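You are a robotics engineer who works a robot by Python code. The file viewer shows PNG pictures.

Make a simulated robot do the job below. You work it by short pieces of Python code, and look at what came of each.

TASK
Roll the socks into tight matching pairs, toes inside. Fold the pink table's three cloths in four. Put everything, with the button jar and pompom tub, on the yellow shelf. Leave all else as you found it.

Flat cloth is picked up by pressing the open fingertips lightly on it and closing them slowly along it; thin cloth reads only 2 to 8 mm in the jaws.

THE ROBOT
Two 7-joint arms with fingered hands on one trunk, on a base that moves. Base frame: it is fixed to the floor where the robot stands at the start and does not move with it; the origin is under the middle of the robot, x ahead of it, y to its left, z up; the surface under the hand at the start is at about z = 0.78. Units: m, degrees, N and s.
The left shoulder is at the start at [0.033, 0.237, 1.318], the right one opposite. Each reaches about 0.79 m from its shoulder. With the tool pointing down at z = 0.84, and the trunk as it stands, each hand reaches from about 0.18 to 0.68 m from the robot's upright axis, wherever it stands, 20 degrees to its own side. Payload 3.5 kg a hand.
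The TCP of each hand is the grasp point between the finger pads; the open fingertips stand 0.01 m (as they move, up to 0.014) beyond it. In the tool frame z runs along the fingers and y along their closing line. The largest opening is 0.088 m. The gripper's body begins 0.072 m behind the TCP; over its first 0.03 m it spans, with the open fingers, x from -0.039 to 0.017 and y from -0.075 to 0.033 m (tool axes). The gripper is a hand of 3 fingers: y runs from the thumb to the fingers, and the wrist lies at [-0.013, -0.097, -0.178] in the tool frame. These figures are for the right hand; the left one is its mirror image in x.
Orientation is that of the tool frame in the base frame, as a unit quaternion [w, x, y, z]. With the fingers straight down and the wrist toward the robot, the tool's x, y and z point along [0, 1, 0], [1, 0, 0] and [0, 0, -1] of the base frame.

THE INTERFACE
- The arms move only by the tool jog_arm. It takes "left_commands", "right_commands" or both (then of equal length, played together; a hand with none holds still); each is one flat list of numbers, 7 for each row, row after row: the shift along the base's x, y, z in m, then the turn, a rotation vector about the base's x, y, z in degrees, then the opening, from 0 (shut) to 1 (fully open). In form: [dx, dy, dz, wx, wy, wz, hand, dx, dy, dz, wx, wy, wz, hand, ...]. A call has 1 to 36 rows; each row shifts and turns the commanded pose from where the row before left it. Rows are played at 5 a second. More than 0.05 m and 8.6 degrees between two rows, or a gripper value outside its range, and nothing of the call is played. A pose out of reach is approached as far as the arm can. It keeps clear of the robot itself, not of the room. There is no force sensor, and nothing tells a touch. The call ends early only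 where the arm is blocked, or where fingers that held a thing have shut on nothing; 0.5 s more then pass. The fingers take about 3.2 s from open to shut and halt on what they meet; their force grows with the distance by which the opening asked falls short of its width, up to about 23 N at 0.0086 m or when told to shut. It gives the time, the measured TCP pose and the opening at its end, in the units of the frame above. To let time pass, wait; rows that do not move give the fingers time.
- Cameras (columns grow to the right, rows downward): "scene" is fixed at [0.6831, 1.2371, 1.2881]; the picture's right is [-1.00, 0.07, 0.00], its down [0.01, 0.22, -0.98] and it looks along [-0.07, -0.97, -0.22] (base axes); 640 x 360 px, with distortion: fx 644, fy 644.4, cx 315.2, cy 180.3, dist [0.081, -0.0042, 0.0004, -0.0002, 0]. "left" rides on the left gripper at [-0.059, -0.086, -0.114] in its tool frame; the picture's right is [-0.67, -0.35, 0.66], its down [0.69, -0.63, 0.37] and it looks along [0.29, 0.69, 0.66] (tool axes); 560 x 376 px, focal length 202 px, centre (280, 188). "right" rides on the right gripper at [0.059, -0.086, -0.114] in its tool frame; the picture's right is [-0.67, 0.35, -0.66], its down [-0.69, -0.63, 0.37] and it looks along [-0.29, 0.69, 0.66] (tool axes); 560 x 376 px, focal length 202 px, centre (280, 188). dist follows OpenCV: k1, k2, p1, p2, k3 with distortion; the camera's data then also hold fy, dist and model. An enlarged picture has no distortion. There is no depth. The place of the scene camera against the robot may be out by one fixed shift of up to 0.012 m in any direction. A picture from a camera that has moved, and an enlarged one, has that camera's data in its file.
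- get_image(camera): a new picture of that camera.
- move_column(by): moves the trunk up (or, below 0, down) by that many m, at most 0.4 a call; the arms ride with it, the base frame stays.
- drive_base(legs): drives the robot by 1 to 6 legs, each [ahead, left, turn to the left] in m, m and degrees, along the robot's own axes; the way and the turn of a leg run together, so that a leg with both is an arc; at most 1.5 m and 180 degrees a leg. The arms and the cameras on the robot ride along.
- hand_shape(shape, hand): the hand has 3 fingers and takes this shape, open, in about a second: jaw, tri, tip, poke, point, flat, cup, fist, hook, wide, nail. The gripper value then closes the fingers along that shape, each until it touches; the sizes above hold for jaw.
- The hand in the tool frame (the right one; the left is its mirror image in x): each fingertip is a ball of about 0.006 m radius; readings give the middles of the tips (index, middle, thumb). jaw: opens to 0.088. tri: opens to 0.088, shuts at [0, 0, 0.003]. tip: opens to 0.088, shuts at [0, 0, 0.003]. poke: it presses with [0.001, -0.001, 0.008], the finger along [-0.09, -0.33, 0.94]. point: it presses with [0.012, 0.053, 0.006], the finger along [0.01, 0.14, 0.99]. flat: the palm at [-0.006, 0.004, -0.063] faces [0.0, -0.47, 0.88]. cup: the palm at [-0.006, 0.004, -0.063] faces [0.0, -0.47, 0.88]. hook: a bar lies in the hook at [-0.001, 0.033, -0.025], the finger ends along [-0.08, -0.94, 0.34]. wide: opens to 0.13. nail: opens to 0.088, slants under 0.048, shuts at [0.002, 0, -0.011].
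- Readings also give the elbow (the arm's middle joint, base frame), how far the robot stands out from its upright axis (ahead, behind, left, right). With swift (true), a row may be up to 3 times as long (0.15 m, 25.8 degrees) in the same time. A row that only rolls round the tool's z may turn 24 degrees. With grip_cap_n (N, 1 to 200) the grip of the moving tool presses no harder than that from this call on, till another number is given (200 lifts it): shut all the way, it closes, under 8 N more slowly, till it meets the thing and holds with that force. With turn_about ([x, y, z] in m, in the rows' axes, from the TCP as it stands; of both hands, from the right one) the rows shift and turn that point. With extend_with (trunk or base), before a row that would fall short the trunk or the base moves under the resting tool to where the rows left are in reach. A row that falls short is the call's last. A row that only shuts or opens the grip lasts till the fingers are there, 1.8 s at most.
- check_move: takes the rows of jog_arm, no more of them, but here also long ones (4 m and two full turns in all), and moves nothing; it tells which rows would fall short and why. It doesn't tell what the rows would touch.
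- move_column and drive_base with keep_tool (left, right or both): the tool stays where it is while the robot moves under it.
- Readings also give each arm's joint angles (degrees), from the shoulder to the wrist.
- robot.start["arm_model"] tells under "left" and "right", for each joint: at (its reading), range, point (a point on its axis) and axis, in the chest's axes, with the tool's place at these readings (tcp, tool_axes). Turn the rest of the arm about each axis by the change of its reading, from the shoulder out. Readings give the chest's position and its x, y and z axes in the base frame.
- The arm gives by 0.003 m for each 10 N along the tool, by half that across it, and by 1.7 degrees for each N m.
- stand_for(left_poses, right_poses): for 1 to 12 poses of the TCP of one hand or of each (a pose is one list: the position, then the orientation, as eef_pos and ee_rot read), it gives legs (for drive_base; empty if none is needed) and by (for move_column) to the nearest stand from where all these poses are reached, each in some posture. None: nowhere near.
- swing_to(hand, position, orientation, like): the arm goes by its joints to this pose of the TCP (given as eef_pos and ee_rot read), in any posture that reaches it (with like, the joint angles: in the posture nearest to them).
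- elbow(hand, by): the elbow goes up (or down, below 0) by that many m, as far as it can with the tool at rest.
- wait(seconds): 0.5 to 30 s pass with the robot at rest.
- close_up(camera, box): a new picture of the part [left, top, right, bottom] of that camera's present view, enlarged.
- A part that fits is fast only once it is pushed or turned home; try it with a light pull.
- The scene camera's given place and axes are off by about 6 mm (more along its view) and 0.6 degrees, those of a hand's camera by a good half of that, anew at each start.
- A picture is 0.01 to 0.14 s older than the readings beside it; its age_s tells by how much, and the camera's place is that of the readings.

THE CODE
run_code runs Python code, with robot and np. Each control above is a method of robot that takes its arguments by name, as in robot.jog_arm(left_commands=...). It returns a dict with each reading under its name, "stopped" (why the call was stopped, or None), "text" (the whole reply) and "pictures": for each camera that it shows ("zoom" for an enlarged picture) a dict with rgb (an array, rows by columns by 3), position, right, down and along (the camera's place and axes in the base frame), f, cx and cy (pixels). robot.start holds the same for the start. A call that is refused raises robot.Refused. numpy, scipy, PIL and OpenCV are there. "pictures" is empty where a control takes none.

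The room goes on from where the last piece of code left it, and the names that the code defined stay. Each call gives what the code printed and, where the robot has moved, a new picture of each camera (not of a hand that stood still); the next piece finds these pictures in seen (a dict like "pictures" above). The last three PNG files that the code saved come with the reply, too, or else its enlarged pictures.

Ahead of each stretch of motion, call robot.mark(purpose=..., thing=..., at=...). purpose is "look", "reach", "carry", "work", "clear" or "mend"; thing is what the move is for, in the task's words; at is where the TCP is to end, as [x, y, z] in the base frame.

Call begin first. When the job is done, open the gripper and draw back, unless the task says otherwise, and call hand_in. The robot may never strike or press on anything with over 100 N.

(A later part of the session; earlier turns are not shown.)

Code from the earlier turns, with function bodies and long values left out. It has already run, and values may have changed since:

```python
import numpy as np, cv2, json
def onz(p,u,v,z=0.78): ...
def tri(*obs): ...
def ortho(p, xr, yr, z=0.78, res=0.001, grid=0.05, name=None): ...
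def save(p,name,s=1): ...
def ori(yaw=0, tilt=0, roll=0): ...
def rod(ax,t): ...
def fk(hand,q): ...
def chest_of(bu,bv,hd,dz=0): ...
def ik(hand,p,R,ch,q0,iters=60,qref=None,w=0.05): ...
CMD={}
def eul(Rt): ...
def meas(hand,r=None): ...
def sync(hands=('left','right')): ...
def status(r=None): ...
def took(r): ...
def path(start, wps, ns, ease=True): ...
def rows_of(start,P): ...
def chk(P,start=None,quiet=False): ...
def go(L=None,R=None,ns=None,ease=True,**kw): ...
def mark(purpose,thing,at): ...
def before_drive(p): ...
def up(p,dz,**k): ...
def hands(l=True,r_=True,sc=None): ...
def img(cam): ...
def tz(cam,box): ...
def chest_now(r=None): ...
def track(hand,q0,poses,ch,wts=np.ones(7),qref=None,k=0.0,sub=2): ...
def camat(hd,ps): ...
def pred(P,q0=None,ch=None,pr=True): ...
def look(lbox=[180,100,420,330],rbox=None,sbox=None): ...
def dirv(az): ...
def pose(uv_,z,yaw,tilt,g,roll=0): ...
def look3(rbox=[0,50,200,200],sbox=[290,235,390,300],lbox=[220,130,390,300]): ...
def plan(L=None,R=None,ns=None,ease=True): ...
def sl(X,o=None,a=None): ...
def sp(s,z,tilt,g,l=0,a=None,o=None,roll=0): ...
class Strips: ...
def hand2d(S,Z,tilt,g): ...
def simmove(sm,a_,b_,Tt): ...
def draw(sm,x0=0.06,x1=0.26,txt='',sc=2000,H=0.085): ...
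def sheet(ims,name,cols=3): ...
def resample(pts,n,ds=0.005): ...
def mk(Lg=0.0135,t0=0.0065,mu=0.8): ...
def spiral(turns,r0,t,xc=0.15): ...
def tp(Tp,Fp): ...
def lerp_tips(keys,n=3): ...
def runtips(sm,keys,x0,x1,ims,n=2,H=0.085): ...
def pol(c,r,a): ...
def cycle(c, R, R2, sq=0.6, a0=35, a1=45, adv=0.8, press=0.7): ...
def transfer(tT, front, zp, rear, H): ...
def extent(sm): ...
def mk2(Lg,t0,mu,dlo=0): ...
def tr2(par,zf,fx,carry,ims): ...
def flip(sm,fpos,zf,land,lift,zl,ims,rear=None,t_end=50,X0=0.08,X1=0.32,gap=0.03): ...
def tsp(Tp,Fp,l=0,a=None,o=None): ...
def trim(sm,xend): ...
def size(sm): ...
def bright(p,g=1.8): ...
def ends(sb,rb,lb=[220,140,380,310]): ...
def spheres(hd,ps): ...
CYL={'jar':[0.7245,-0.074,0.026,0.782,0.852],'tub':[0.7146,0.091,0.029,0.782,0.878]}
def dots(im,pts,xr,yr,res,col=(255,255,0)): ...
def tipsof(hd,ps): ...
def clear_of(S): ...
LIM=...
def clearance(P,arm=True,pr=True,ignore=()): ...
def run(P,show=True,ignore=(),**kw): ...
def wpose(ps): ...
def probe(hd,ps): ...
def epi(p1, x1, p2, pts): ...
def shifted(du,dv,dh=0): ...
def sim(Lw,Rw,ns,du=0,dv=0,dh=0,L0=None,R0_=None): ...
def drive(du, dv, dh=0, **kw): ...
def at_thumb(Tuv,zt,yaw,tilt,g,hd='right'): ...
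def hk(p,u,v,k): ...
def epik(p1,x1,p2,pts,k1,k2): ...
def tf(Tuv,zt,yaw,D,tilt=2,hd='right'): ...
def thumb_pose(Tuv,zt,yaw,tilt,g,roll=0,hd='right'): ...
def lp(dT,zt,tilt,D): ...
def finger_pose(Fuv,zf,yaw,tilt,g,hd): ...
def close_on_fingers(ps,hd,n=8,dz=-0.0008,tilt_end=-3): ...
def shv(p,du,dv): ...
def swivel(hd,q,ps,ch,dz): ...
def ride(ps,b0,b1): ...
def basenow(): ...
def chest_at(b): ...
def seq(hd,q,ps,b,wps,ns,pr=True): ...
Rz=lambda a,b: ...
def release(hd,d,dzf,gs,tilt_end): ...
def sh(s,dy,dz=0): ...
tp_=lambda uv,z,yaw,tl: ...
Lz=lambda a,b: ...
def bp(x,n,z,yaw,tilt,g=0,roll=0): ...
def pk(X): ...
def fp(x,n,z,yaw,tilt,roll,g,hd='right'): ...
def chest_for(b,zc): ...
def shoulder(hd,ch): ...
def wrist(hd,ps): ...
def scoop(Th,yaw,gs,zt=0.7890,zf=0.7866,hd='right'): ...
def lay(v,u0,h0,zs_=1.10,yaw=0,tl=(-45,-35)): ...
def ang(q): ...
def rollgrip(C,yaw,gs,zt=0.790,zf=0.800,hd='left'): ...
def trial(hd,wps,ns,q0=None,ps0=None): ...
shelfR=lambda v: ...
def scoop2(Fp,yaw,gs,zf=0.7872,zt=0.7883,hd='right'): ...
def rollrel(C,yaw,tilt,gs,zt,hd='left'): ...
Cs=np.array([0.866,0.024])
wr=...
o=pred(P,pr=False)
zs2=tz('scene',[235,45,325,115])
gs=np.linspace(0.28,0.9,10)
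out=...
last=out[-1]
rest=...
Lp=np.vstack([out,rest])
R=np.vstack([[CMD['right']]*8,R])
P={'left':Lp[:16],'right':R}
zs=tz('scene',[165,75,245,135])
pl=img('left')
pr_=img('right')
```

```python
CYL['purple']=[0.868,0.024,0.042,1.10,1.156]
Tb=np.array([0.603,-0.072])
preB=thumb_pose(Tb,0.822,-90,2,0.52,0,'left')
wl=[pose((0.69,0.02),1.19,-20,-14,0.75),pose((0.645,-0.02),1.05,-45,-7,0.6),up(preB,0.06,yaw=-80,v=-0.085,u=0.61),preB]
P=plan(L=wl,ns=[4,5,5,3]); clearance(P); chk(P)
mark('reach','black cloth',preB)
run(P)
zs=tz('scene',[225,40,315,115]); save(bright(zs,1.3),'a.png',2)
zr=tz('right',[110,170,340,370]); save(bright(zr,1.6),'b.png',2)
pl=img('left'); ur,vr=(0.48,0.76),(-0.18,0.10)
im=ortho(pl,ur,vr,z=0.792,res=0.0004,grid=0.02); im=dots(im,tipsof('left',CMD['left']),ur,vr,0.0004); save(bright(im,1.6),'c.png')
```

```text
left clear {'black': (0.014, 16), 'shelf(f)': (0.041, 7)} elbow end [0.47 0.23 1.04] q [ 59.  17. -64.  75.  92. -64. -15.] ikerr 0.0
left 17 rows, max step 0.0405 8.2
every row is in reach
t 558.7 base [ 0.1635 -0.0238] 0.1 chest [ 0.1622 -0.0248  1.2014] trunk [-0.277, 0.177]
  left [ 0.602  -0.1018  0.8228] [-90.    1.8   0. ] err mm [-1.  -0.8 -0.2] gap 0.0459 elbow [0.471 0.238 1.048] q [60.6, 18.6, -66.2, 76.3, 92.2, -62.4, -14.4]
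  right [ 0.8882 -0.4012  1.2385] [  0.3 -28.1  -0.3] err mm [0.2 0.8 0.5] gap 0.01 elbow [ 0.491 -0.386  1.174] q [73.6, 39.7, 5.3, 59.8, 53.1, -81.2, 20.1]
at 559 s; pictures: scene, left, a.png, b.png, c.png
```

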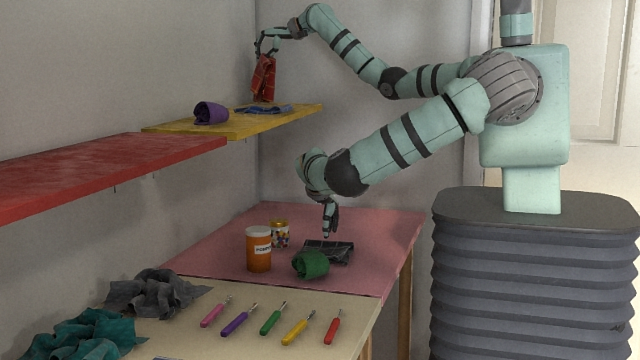

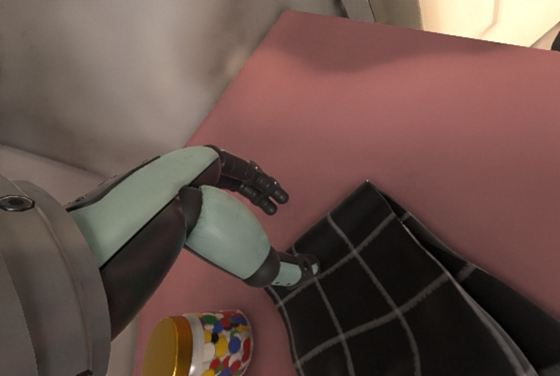

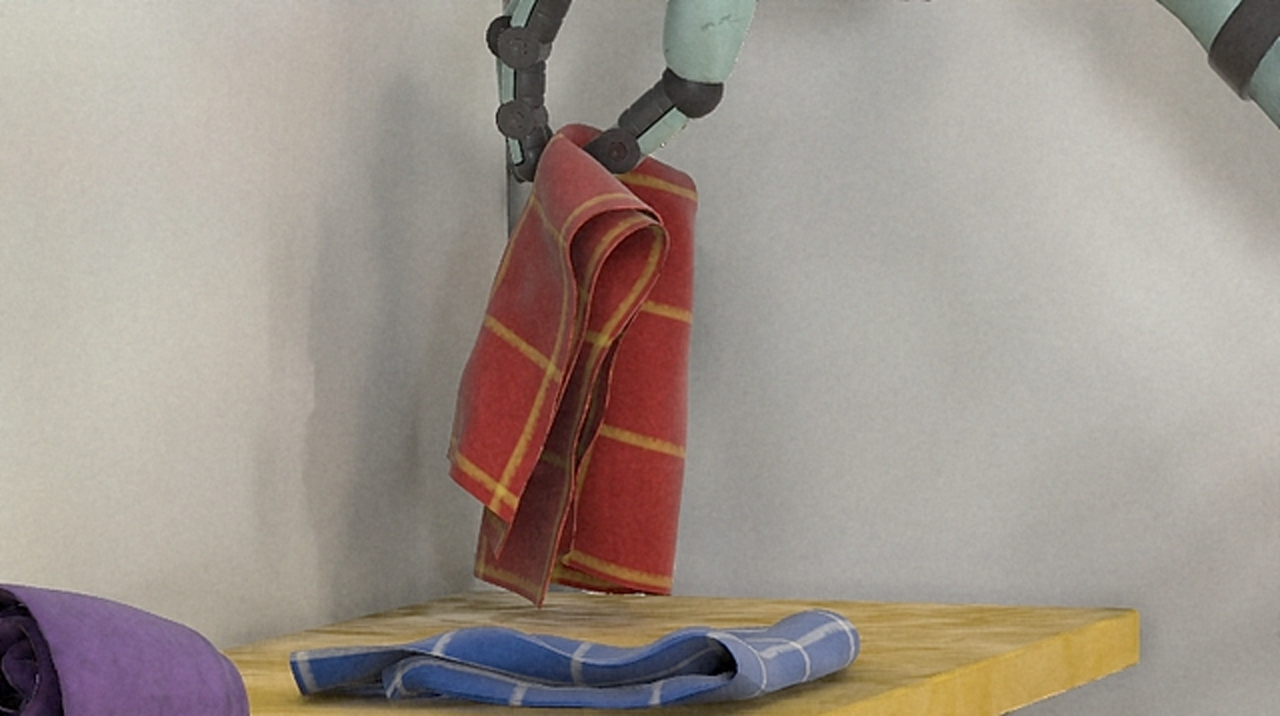

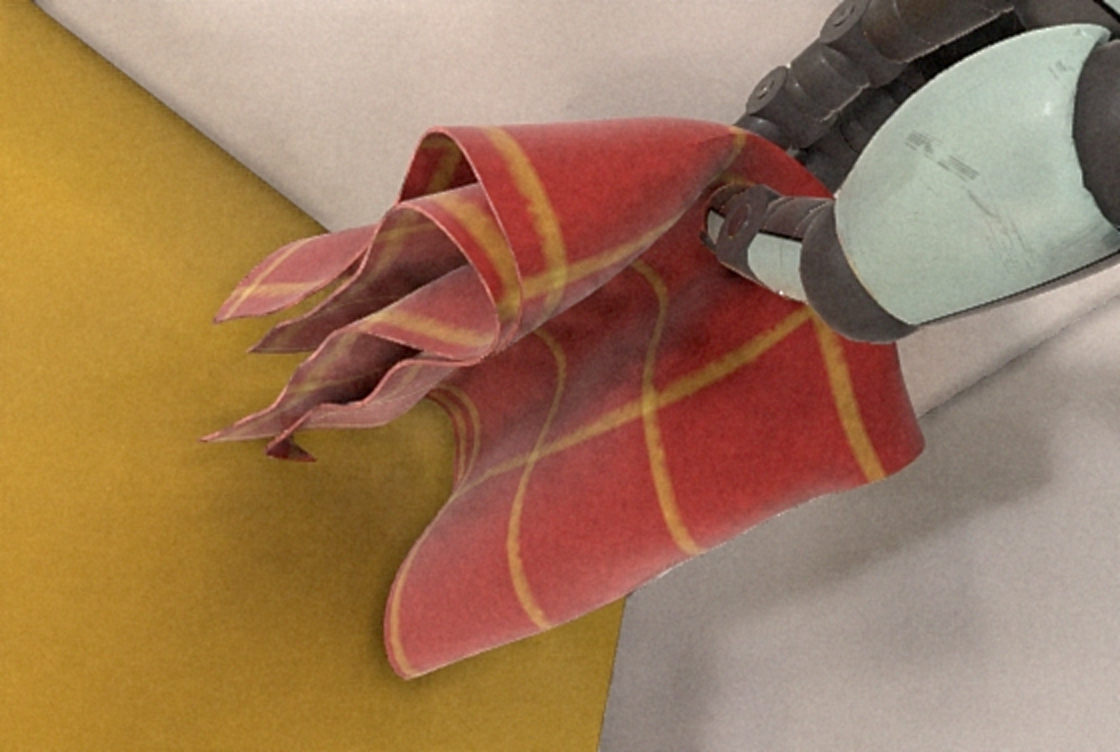

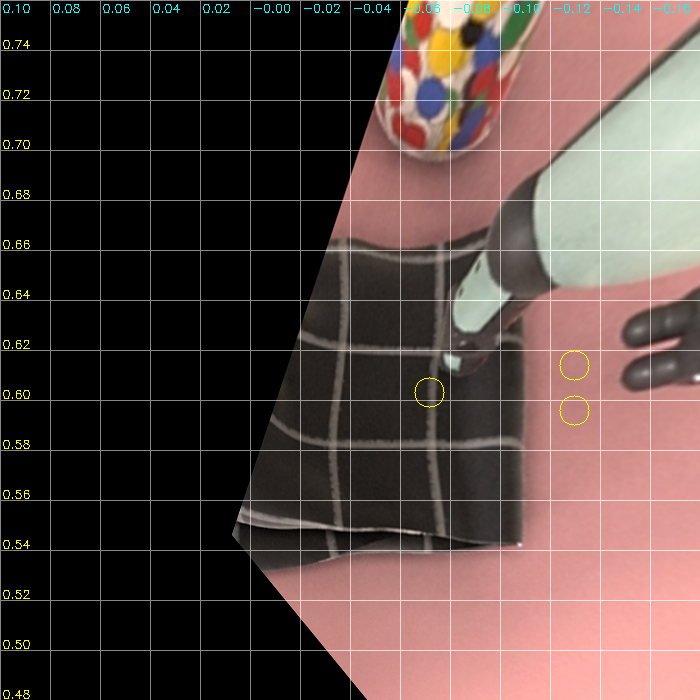

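```python
for a,b,n in [((213,322),(510,522),'c4'),((250,351),(497,558),'c3'),((198,441),(540,607),'c2'),((316,460),(565,553),'c1?'),((410,678),(670,595),'cf'),((490,170),(645,207),'open top'),((920,450),(696,185),'fold top'),((425,398),(476,578),'mid bottom')]:
    X,e=tri(hk(zr,*a,2),hk(zs,*b,2)); print(n,X.round(3),e)
```

```text
c4 [ 0.886 -0.347  1.137] [0.0005, 0.0005]
c3 [ 0.894 -0.358  1.125] [0.0005, 0.0005]
c2 [ 0.883 -0.363  1.11 ] [0.0002, 0.0002]
c1? [ 0.882 -0.384  1.125] [0.0005, 0.0005]
cf [ 0.866 -0.432  1.108] [0.0002, 0.0002]
open top [ 0.847 -0.357  1.232] [0.0035, 0.0035]
fold top [ 0.864 -0.452  1.235] [0.0025, 0.0025]
mid bottom [ 0.919 -0.402  1.115] [0.0007, 0.0007]
at 559 s; pictures: none, as the robot has not moved
```

```python
wr=[pose((0.892,-0.402),1.227,0,-28,0),pose((0.866,-0.402),1.215,0,-26,0),pose((0.830,-0.402),1.197,0,-26,0),pose((0.803,-0.402),1.168,0,-31,0)]
P=plan(R=wr,ns=[2,2,2,3]); clearance(P)
o=pred(P,pr=False); print([x[2][3].round(3) for x in o['right'][::2]])
mark('carry','red cloth',[0.788,-0.402,1.117])
run(P)
zs=tz('scene',[235,60,325,120]); save(bright(zs,1.3),'a.png',2)
pr_=img('right'); save(bright(pr_,1.5),'b.png',2)
```

```text
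right clear {} elbow end [ 0.43 -0.42  1.06] q [ 48.  39.  12.  93.  56. -87.  30.] ikerr 0.0
[array([ 0.493, -0.385,  1.173]), array([ 0.489, -0.389,  1.161]), array([ 0.473, -0.403,  1.127]), array([ 0.452, -0.415,  1.093]), array([ 0.431, -0.42 ,  1.062])]
t 560.8 base [ 0.1635 -0.0238] 0.1 chest [ 0.1615 -0.0249  1.2013] trunk [-0.277, 0.177]
  left [ 0.602  -0.1017  0.8232] [-90.    1.8   0. ] err mm [-1.  -0.7  0.2] gap 0.0459 elbow [0.471 0.238 1.048] q [60.6, 18.6, -66.2, 76.2, 92.3, -62.4, -14.4]
  right [ 0.8017 -0.4013  1.1682] [  0.1 -30.8  -0.3] err mm [-1.3  0.7  0.2] gap 0.01 elbow [ 0.431 -0.418  1.062] q [48.3, 38.1, 12.9, 94.3, 56.1, -89.0, 30.4]
at 561 s; pictures: scene, right, a.png, b.png
```

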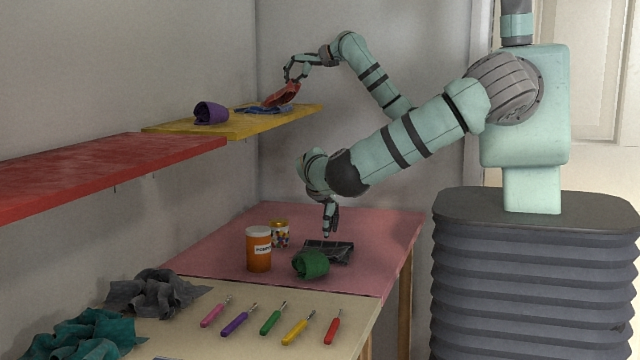

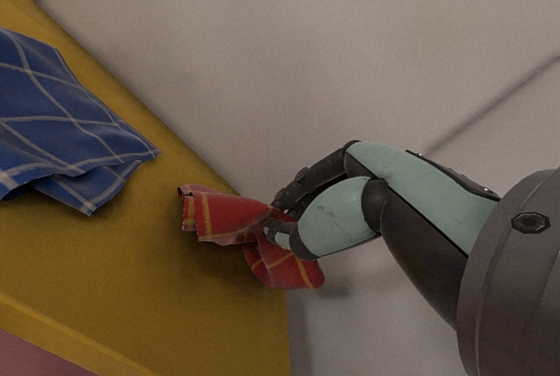

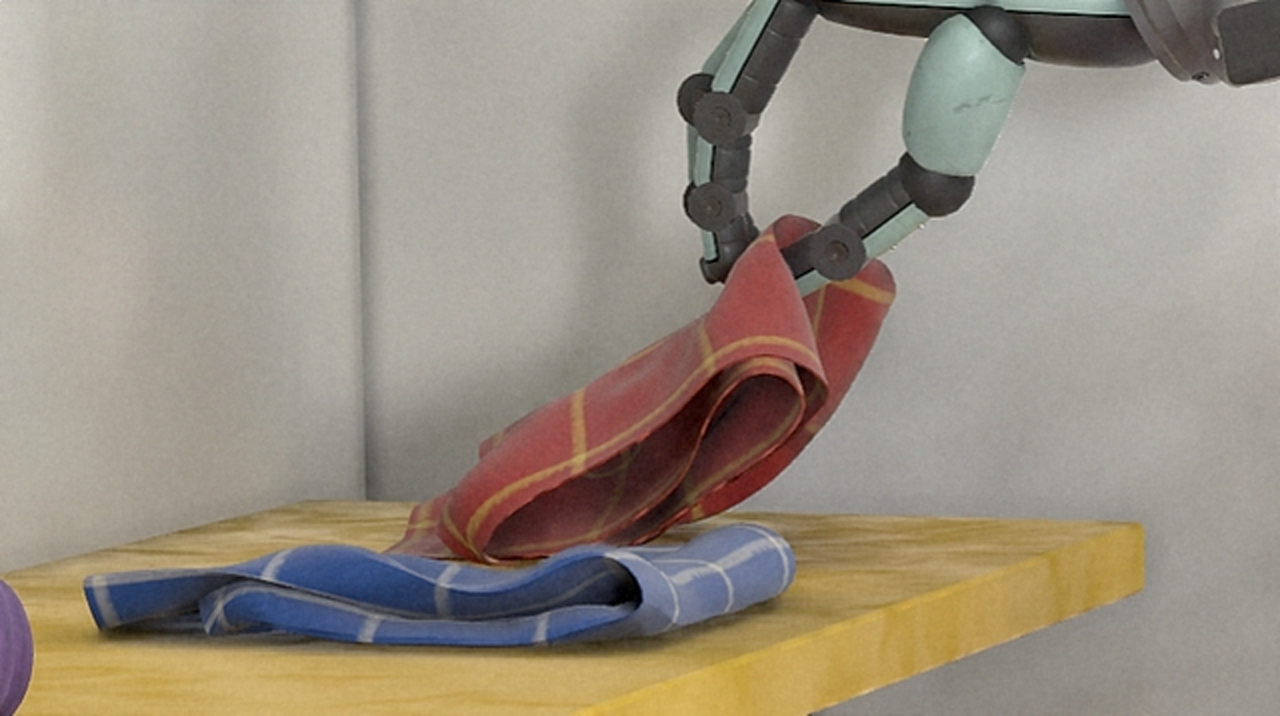

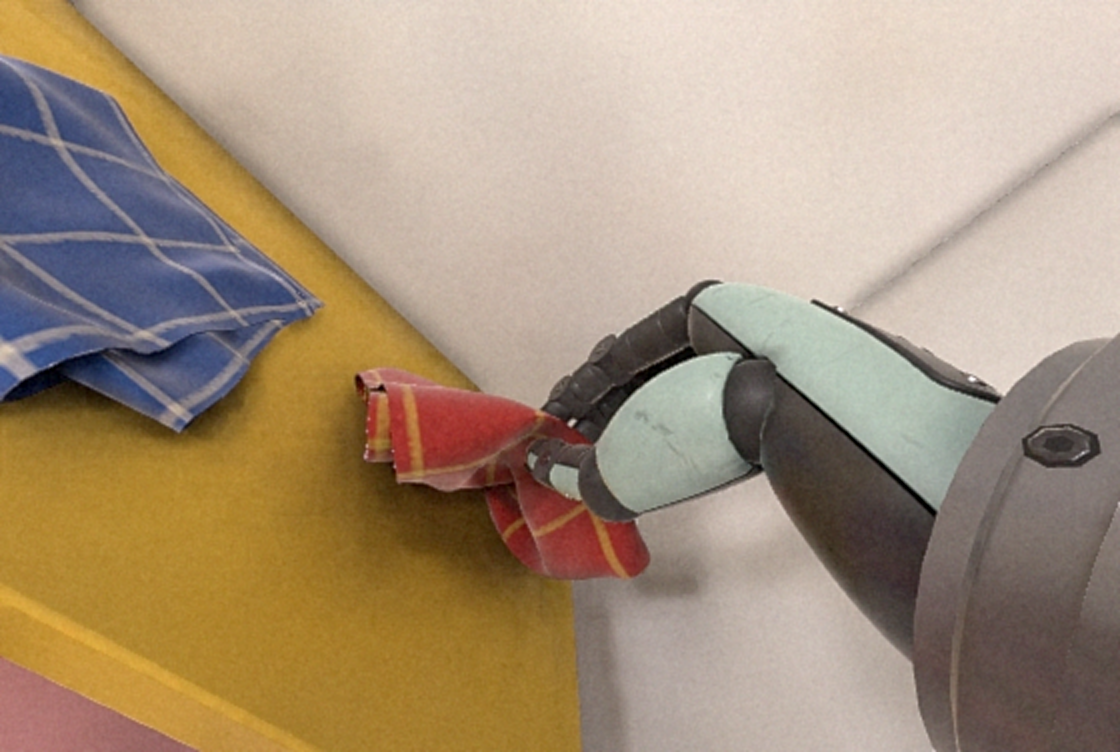

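```python
zs=tz('scene',[258,90,298,113]); save(bright(zs,1.4),'a.png',2)
zr=tz('right',[165,170,335,300]); save(bright(zr,1.8),'b.png',2)
```

```text
at 561 s; pictures: a.png, b.png
```

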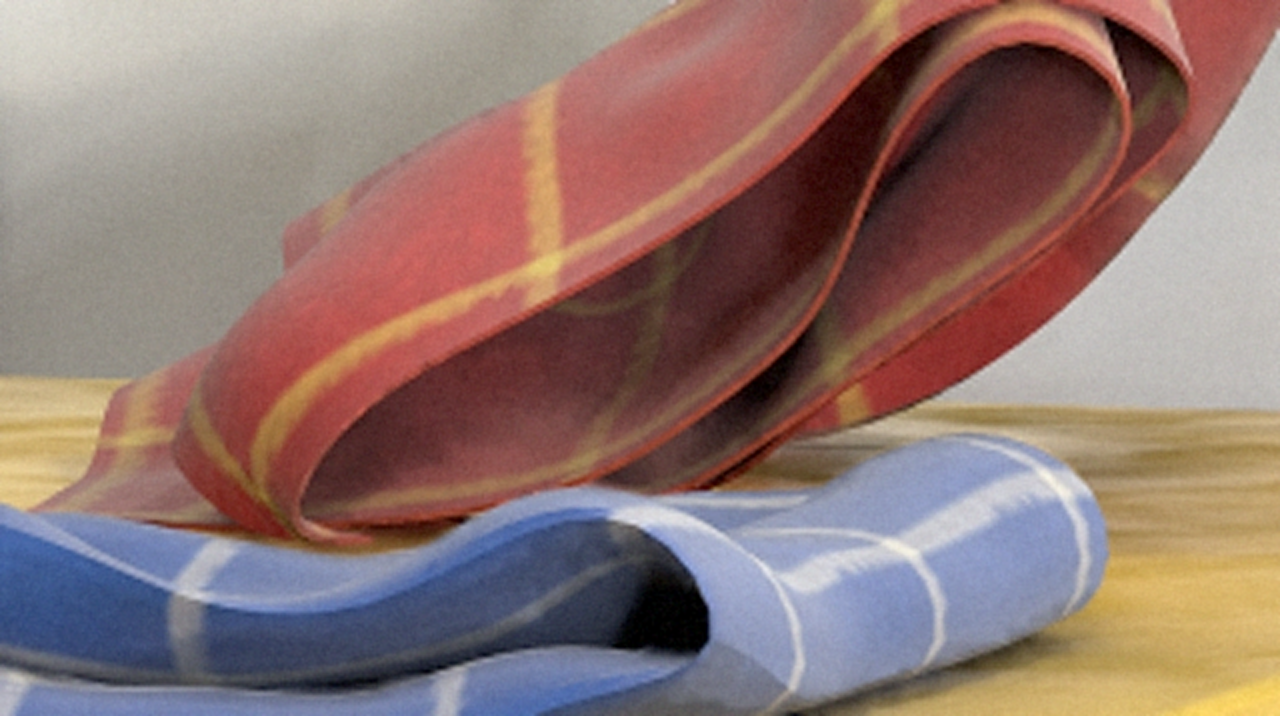

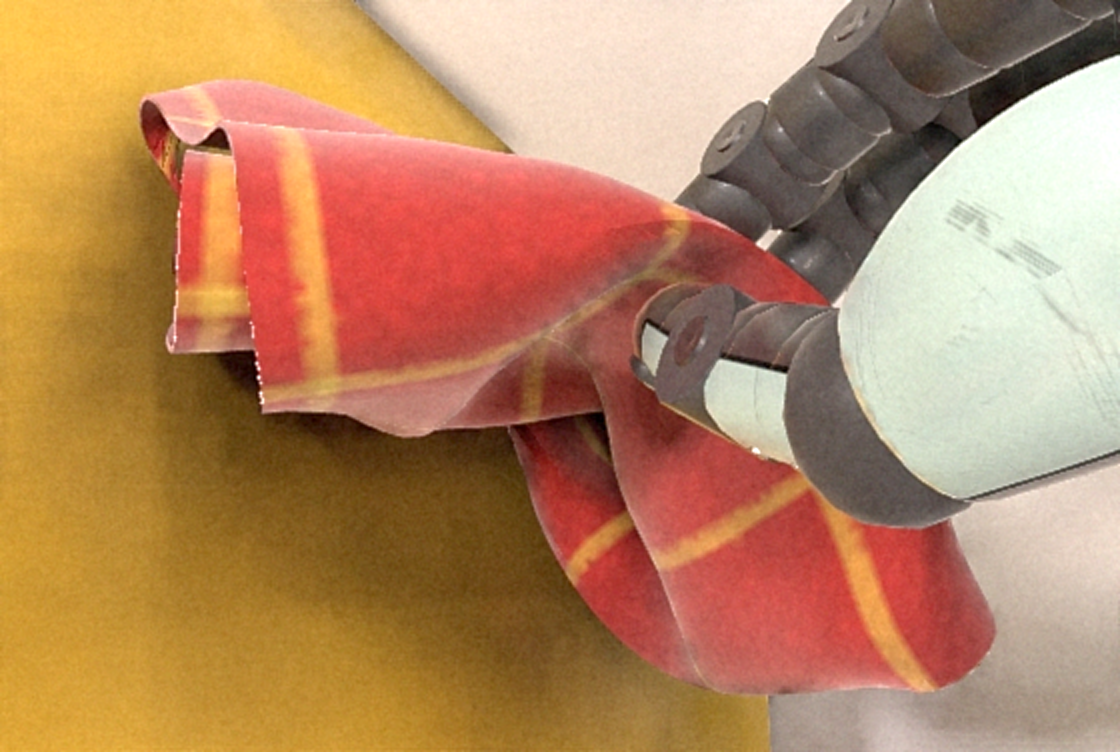

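```python
wr=[pose((0.785,-0.404),1.171,0,-32,0),pose((0.768,-0.406),1.164,0,-34,0),pose((0.758,-0.406),1.148,0,-38,0)]
P=plan(R=wr,ns=[2,2,2]); clearance(P)
o=pred(P,pr=False); print([x[2][3].round(3) for x in o['right'][::1]])
```

```text
right clear {'wallR': (0.039, 3), 'shelf(f)': (0.036, 5)} elbow end [ 0.38 -0.42  1.01] q [ 35.  36.  18. 108.  54. -81.  28.] ikerr 0.0
[array([ 0.427, -0.42 ,  1.058]), array([ 0.421, -0.424,  1.053]), array([ 0.413, -0.426,  1.046]), array([ 0.405, -0.428,  1.036]), array([ 0.393, -0.426,  1.023]), array([ 0.383, -0.424,  1.012])]
at 561 s; pictures: none, as the robot has not moved
```

```python
run(P)
zs=tz('scene',[258,82,318,116]); save(bright(zs,1.4),'a.png',2)
pr_=img('right'); zr=tz('right',[145,150,345,310]); save(bright(zr,1.8),'b.png',2)
```

```text
t 562.4 base [ 0.1635 -0.0238] 0.1 chest [ 0.1613 -0.025   1.2013] trunk [-0.277, 0.177]
  left [ 0.602  -0.1017  0.8232] [-90.    1.8   0. ] err mm [-1.  -0.7  0.2] gap 0.0459 elbow [0.471 0.238 1.048] q [60.6, 18.6, -66.2, 76.2, 92.3, -62.4, -14.5]
  right [ 0.7575 -0.4058  1.1484] [  0.3 -37.9  -0.2] err mm [-0.5  0.2  0.4] gap 0.01 elbow [ 0.382 -0.426  1.014] q [35.4, 36.1, 17.8, 108.2, 54.3, -82.1, 28.6]
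at 562 s; pictures: scene, right, a.png, b.png
```

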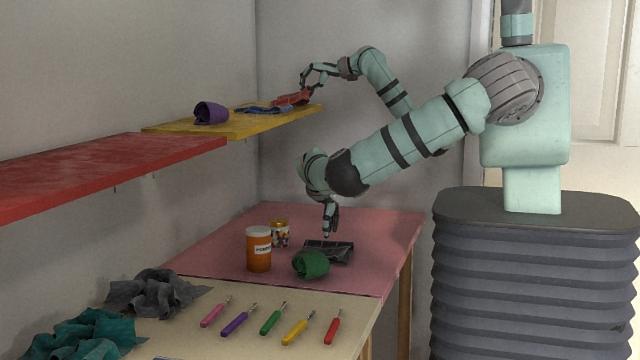

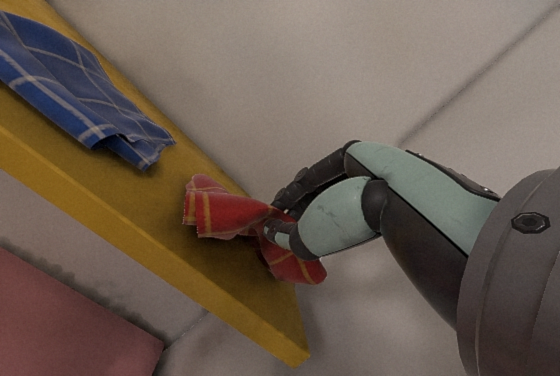

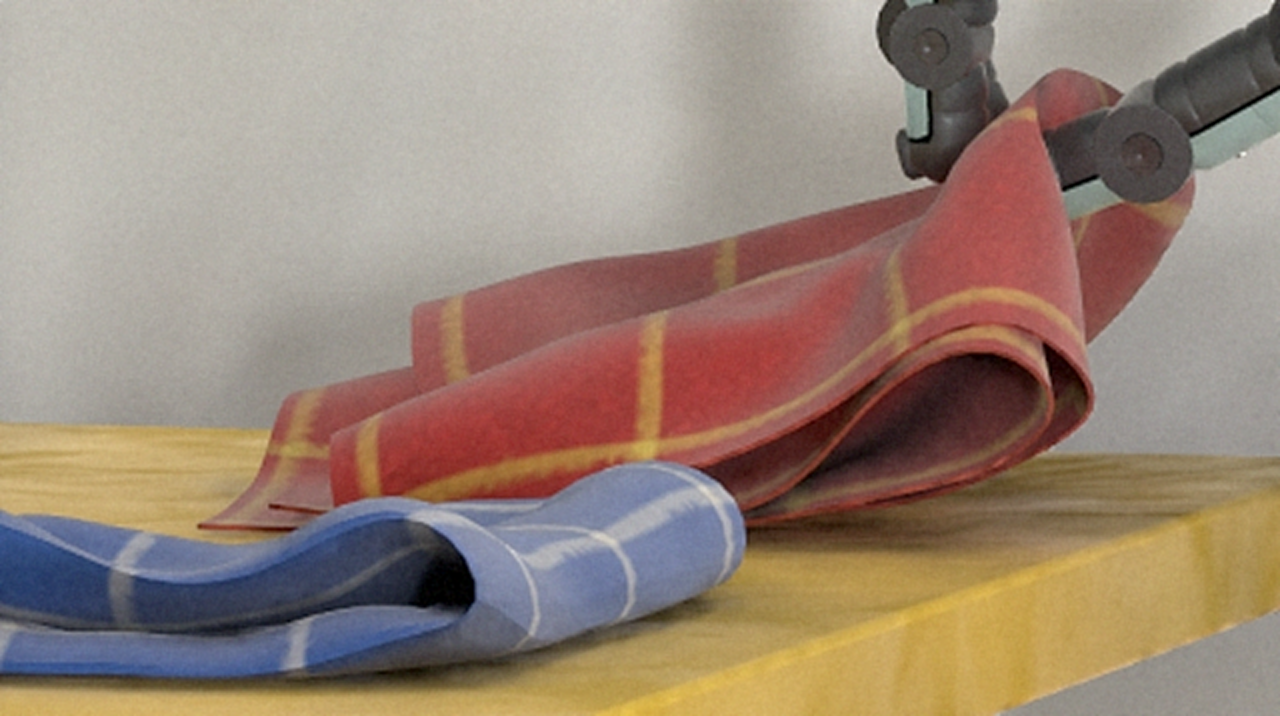

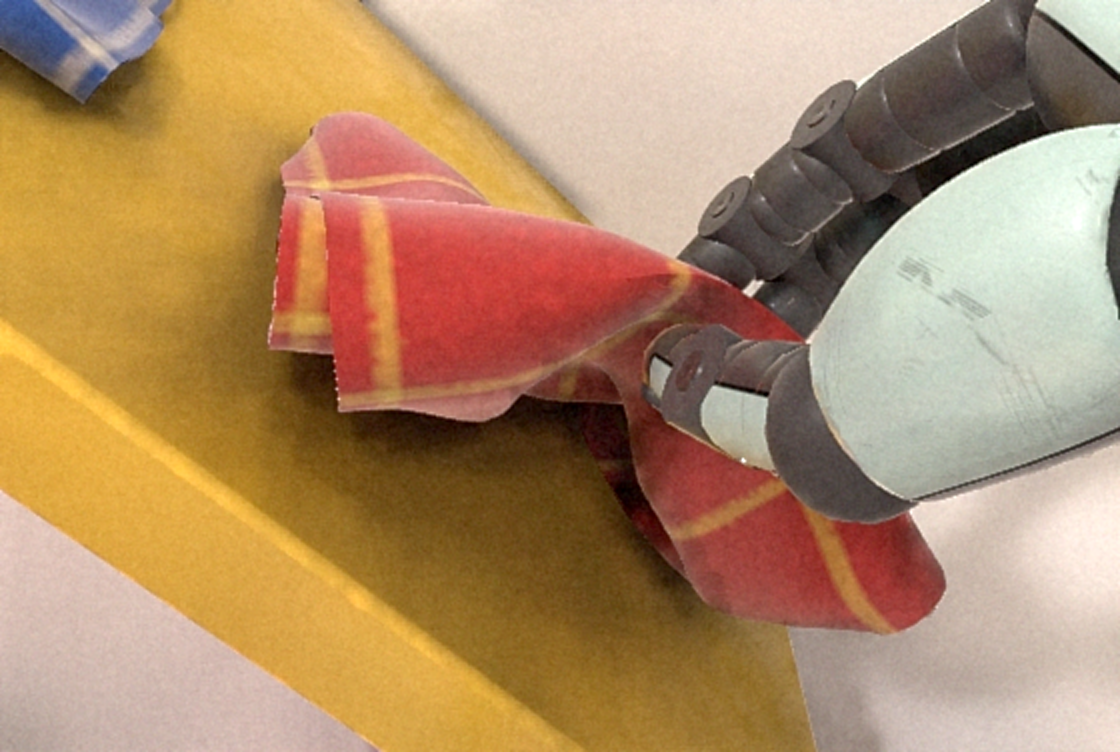

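```python
dn=path(CMD['right'],[pose((0.762,-0.405),1.130,0,-41,0),pose((0.772,-0.405),1.117,0,-42,0)],[2,2])
Fz=tipsof('right',dn[-1])[:2].mean(0)
seqs=[(0.10,-35,0,0),(0.17,-28,-0.001,0.001),(0.24,-21,-0.001,0.003),(0.31,-15,0,0.007),(0.36,-9,0.002,0.014),(0.38,-4,0.006,0.026)]
Pn=[finger_pose((Fz[0]+du,Fz[1]),Fz[2]+dz,0,tl,g,'right') for g,tl,du,dz in seqs]
rest=path(Pn[-1],[pose((0.785,-0.415),1.185,-3,-6,0.3)],[3])
P={'right':np.vstack([dn,Pn,rest])}; clearance(P)
o=pred(P,pr=False); print([x[2][3].round(3) for x in o['right'][::2]])
```

```text
right clear {'shelf': (0.023, 3), 'wallR': (0.038, 7), 'shelf(f)': (0.001, 4)} elbow end [ 0.47 -0.42  1.15] q [  65.   44.    6.   75.   74. -121.   46.] ikerr 0.0
[array([ 0.377, -0.422,  1.005]), array([ 0.369, -0.414,  0.992]), array([ 0.381, -0.419,  1.005]), array([ 0.409, -0.428,  1.042]), array([ 0.437, -0.428,  1.084]), array([ 0.458, -0.422,  1.12 ]), array([ 0.47 , -0.417,  1.145])]
at 562 s; pictures: none, as the robot has not moved
```

```python
mark('clear','red cloth',rest[-1])
run(P)
zs=tz('scene',[258,82,338,122]); save(bright(zs,1.4),'a.png',2)
pr_=img('right'); zr=tz('right',[60,130,340,350]); save(bright(zr,1.7),'b.png',2)
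im=ortho(pr_,(0.70,0.96),(-0.52,-0.26),z=1.108,res=0.00037,grid=0.05); save(bright(im,1.5),'c.png')
```

```text
t 565.6 base [ 0.1635 -0.0238] 0.1 chest [ 0.1619 -0.0249  1.2011] trunk [-0.277, 0.177]
  left [ 0.602  -0.1017  0.8231] [-90.    1.8   0. ] err mm [-1.  -0.7  0.1] gap 0.0459 elbow [0.471 0.238 1.048] q [60.7, 18.7, -66.2, 76.4, 92.2, -62.4, -14.3]
  right [ 0.7845 -0.4141  1.1857] [-2.9 -5.9 -0.2] err mm [-0.5  0.9  0.7] gap 0.0257 elbow [ 0.467 -0.419  1.147] q [65.2, 44.5, 5.6, 76.5, 75.5, -122.0, 47.1]
at 566 s; pictures: scene, right, a.png, b.png, c.png
```

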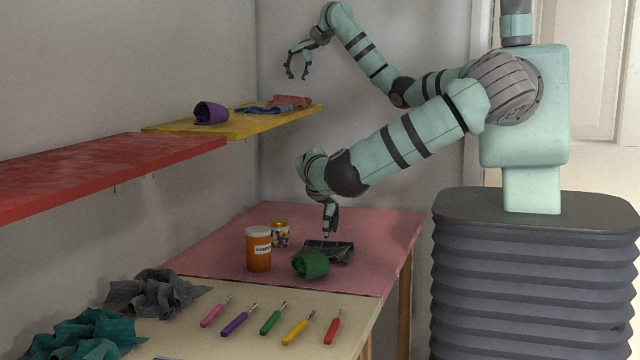

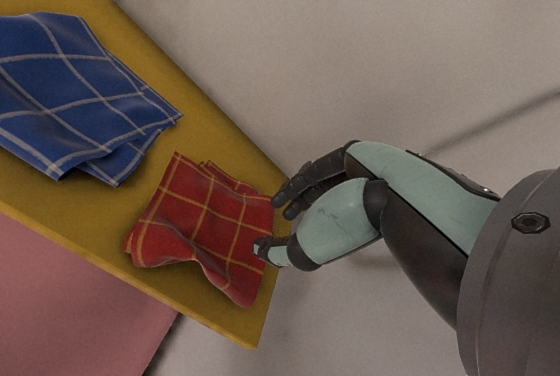

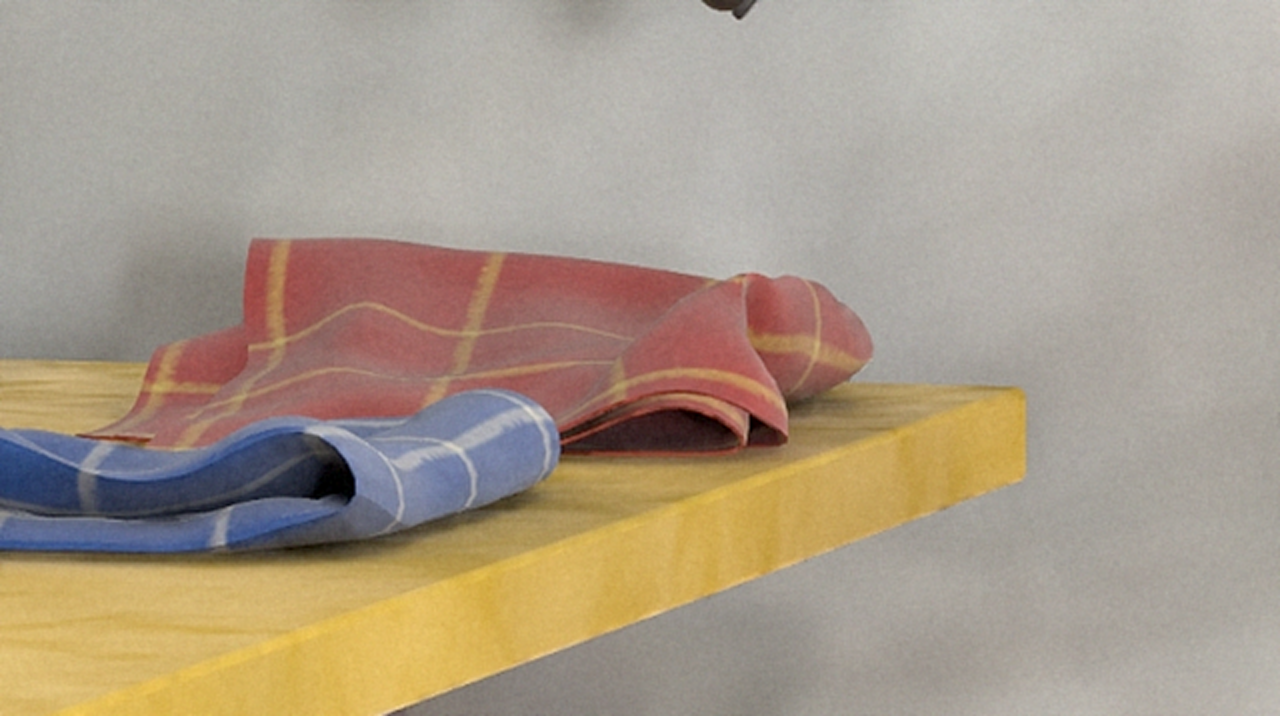

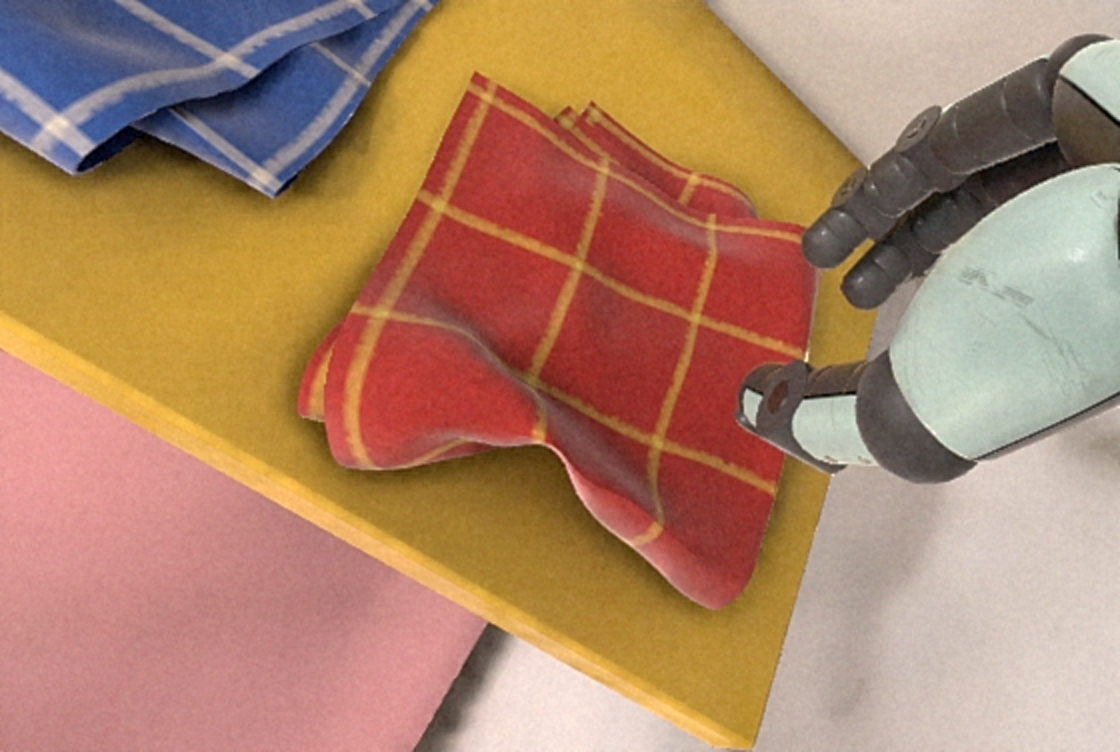

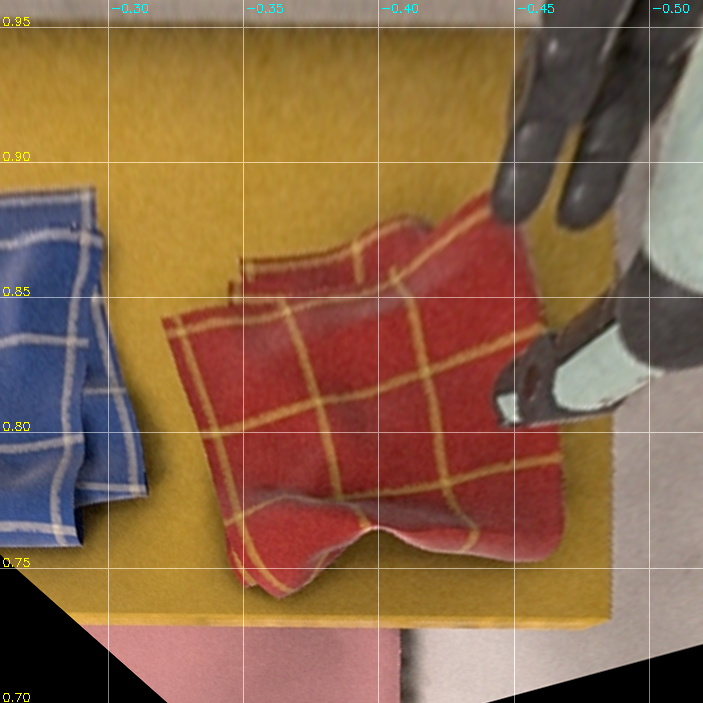

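```python
zs2=tz('scene',[262,90,318,114]); save(bright(zs2,1.5),'a.png',2)
zr2=tz('right',[170,140,290,240]); save(bright(zr2,1.9),'b.png',2)
zr3=tz('right',[115,215,275,325]); save(bright(zr3,2.1),'c.png',2)
for a,b,n in [((803,228),(250,240),'upper fold corner'),((745,200),(158,348),'lower hump'),((588,102),(78,436),'c2'),((545,440),(747,275),'crest'),((720,608),(872,350),'fold-fold corner'),((345,465),(787,440),'open fold corner'),((712,222),(270,345),'x'),((600,160),(205,420),'x2')]:
    X,e=tri(hk(zr,*a,2),hk(zs,*b,2)); print(n,X.round(3),e)
```

```text
upper fold corner [ 0.863 -0.429  1.131] [0.0001, 0.0001]
lower hump [ 0.875 -0.412  1.112] [0.0006, 0.0006]
c2 [ 0.867 -0.349  1.103] [0.0003, 0.0003]
crest [ 0.756 -0.392  1.13 ] [0.0007, 0.0007]
fold-fold corner [ 0.753 -0.462  1.111] [0.0005, 0.0005]
open fold corner [ 0.74  -0.365  1.104] [0.0005, 0.0005]
x [ 0.851 -0.404  1.115] [0.0008, 0.0008]
x2 [ 0.849 -0.364  1.105] [0.0006, 0.0006]
at 566 s; pictures: a.png, b.png, c.png
```

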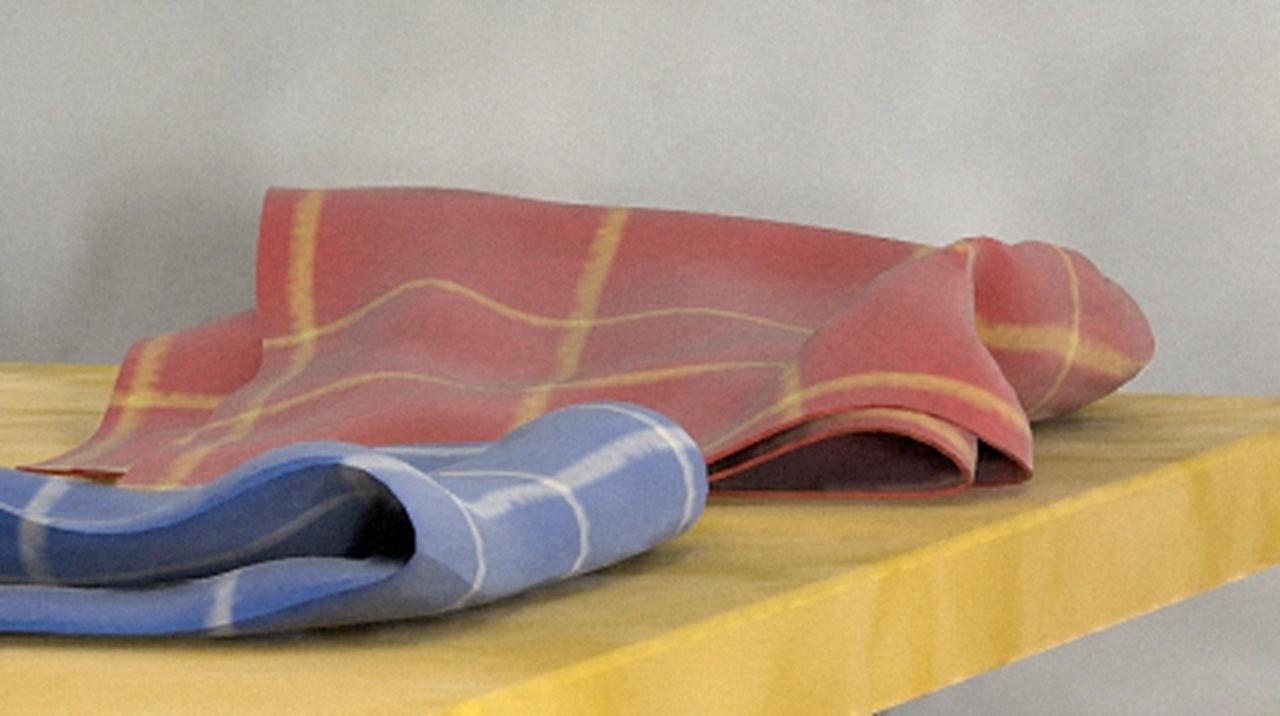

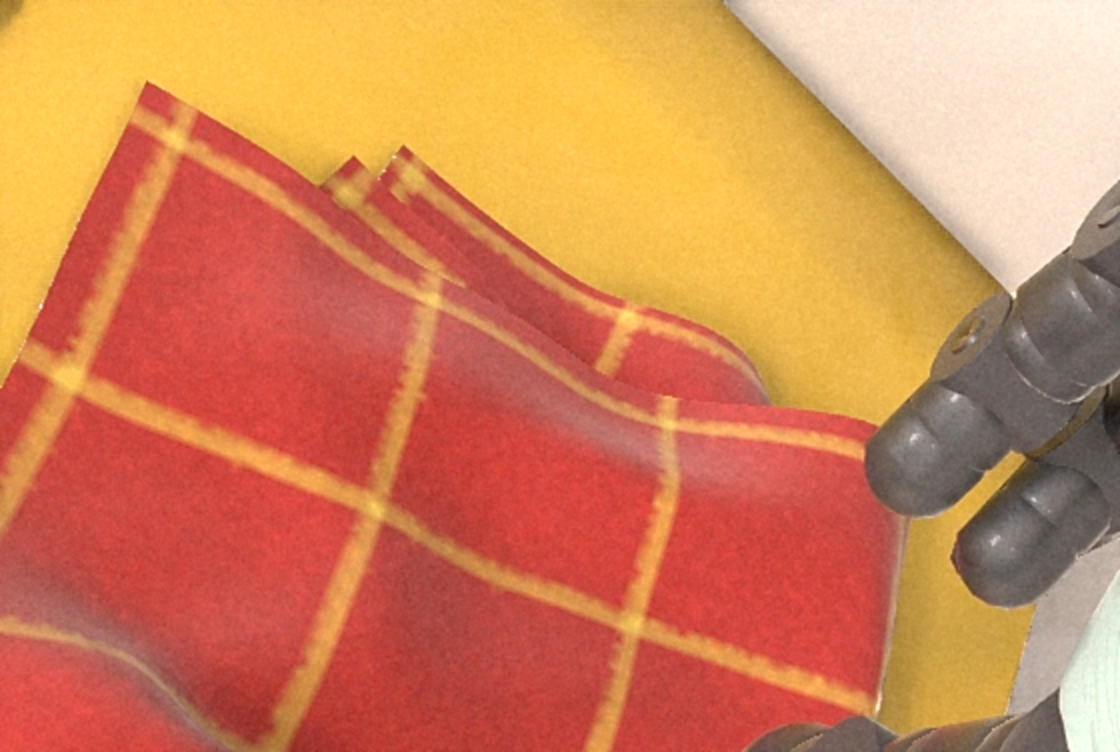

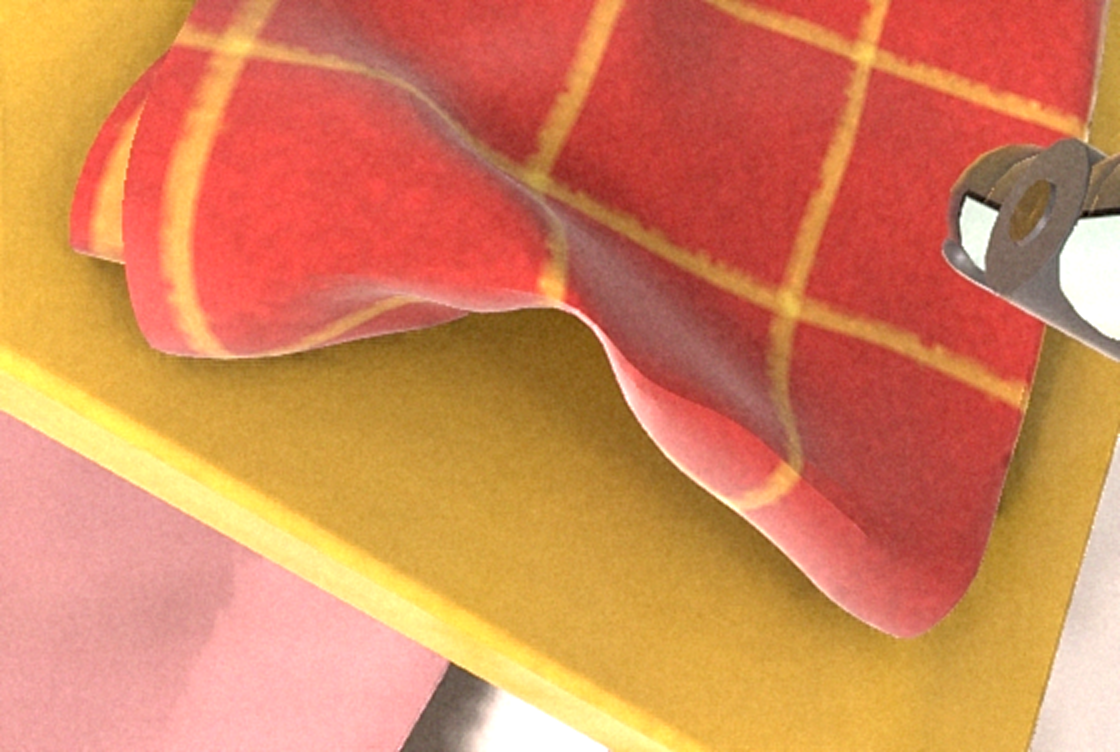

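```python
for a,b,n in [((697,320),(468,338),'x 5/2'),((806,357),(497,255),'edge 5'),((578,263),(440,378),'x 5/1'),((657,443),(650,335),'x 4/2'),((775,488),(715,282),'edge 4'),((475,72),(95,452),'c4?')]:
    X,e=tri(hk(zr,*a,2),hk(zs,*b,2)); print(n,X.round(3),e)
for q in [(147,82),(355,157),(403,146),(378,180)]: print(q,onz(zr2,q[0]/2,q[1]/2,1.103).round(3))
```

```text
x 5/2 [ 0.816 -0.416  1.115] [0.0003, 0.0003]
edge 5 [ 0.822 -0.45   1.128] [0.0005, 0.0005]
x 5/1 [ 0.809 -0.377  1.112] [0.0004, 0.0004]
x 4/2 [ 0.78  -0.422  1.115] [0.0025, 0.0025]
edge 4 [ 0.782 -0.458  1.123] [0.0007, 0.0007]
c4? [ 0.85  -0.318  1.101] [0.0025, 0.0025]
(147, 82) [ 0.846 -0.319  1.103]
(355, 157) [ 0.861 -0.345  1.103]
(403, 146) [ 0.869 -0.349  1.103]
(378, 180) [ 0.86  -0.35   1.103]
at 566 s; pictures: none, as the robot has not moved
```

```python
status()
import inspect
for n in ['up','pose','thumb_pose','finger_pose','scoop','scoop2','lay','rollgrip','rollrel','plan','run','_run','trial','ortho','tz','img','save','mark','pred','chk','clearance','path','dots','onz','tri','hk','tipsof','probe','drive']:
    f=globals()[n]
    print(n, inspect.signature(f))
print(CYL); print(LIM)
pr=img('right'); save(bright(pr,1.0),'r.png',2)
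z=tz('scene',[240,70,350,132]); save(z,'z.png',1)
o=ortho(pr,(0.70,0.96),(-0.53,-0.27),z=1.108,res=0.0004,grid=0.02)
print(type(o))
```

```text
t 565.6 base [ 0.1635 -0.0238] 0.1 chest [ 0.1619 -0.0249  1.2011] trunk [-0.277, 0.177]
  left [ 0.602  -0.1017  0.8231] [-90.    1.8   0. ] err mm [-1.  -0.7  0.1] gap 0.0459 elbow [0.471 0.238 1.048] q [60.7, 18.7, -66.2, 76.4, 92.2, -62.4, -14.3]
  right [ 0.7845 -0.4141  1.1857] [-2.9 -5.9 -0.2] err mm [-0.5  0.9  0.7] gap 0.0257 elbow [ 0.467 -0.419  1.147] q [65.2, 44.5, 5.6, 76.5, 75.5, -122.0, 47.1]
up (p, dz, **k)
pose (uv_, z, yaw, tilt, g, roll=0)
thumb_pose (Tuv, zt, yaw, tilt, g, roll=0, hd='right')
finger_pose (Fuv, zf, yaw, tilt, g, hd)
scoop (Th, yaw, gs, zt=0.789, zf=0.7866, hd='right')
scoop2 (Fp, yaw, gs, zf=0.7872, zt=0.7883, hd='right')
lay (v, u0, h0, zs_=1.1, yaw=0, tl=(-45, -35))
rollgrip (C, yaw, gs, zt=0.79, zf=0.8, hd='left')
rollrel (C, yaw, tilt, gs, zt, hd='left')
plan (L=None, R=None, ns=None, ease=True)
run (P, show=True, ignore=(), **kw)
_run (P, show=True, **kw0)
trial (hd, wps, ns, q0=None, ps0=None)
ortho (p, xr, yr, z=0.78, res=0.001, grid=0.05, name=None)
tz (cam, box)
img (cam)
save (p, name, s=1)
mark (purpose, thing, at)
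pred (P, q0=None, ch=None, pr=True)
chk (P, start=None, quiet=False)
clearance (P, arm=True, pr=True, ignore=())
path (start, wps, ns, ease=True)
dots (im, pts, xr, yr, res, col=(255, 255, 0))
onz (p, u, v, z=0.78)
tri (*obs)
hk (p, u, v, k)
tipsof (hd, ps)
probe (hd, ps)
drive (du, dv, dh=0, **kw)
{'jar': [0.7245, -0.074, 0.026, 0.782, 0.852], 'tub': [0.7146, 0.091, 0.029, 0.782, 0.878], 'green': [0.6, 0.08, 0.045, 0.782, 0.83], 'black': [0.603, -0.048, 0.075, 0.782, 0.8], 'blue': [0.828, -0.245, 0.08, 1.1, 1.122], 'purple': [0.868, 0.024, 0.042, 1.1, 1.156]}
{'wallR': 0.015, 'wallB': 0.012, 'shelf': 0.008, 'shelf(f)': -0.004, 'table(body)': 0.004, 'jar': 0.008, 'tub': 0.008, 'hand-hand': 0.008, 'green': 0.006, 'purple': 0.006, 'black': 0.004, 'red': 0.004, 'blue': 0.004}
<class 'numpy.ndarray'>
at 566 s; pictures: r.png, z.png
```

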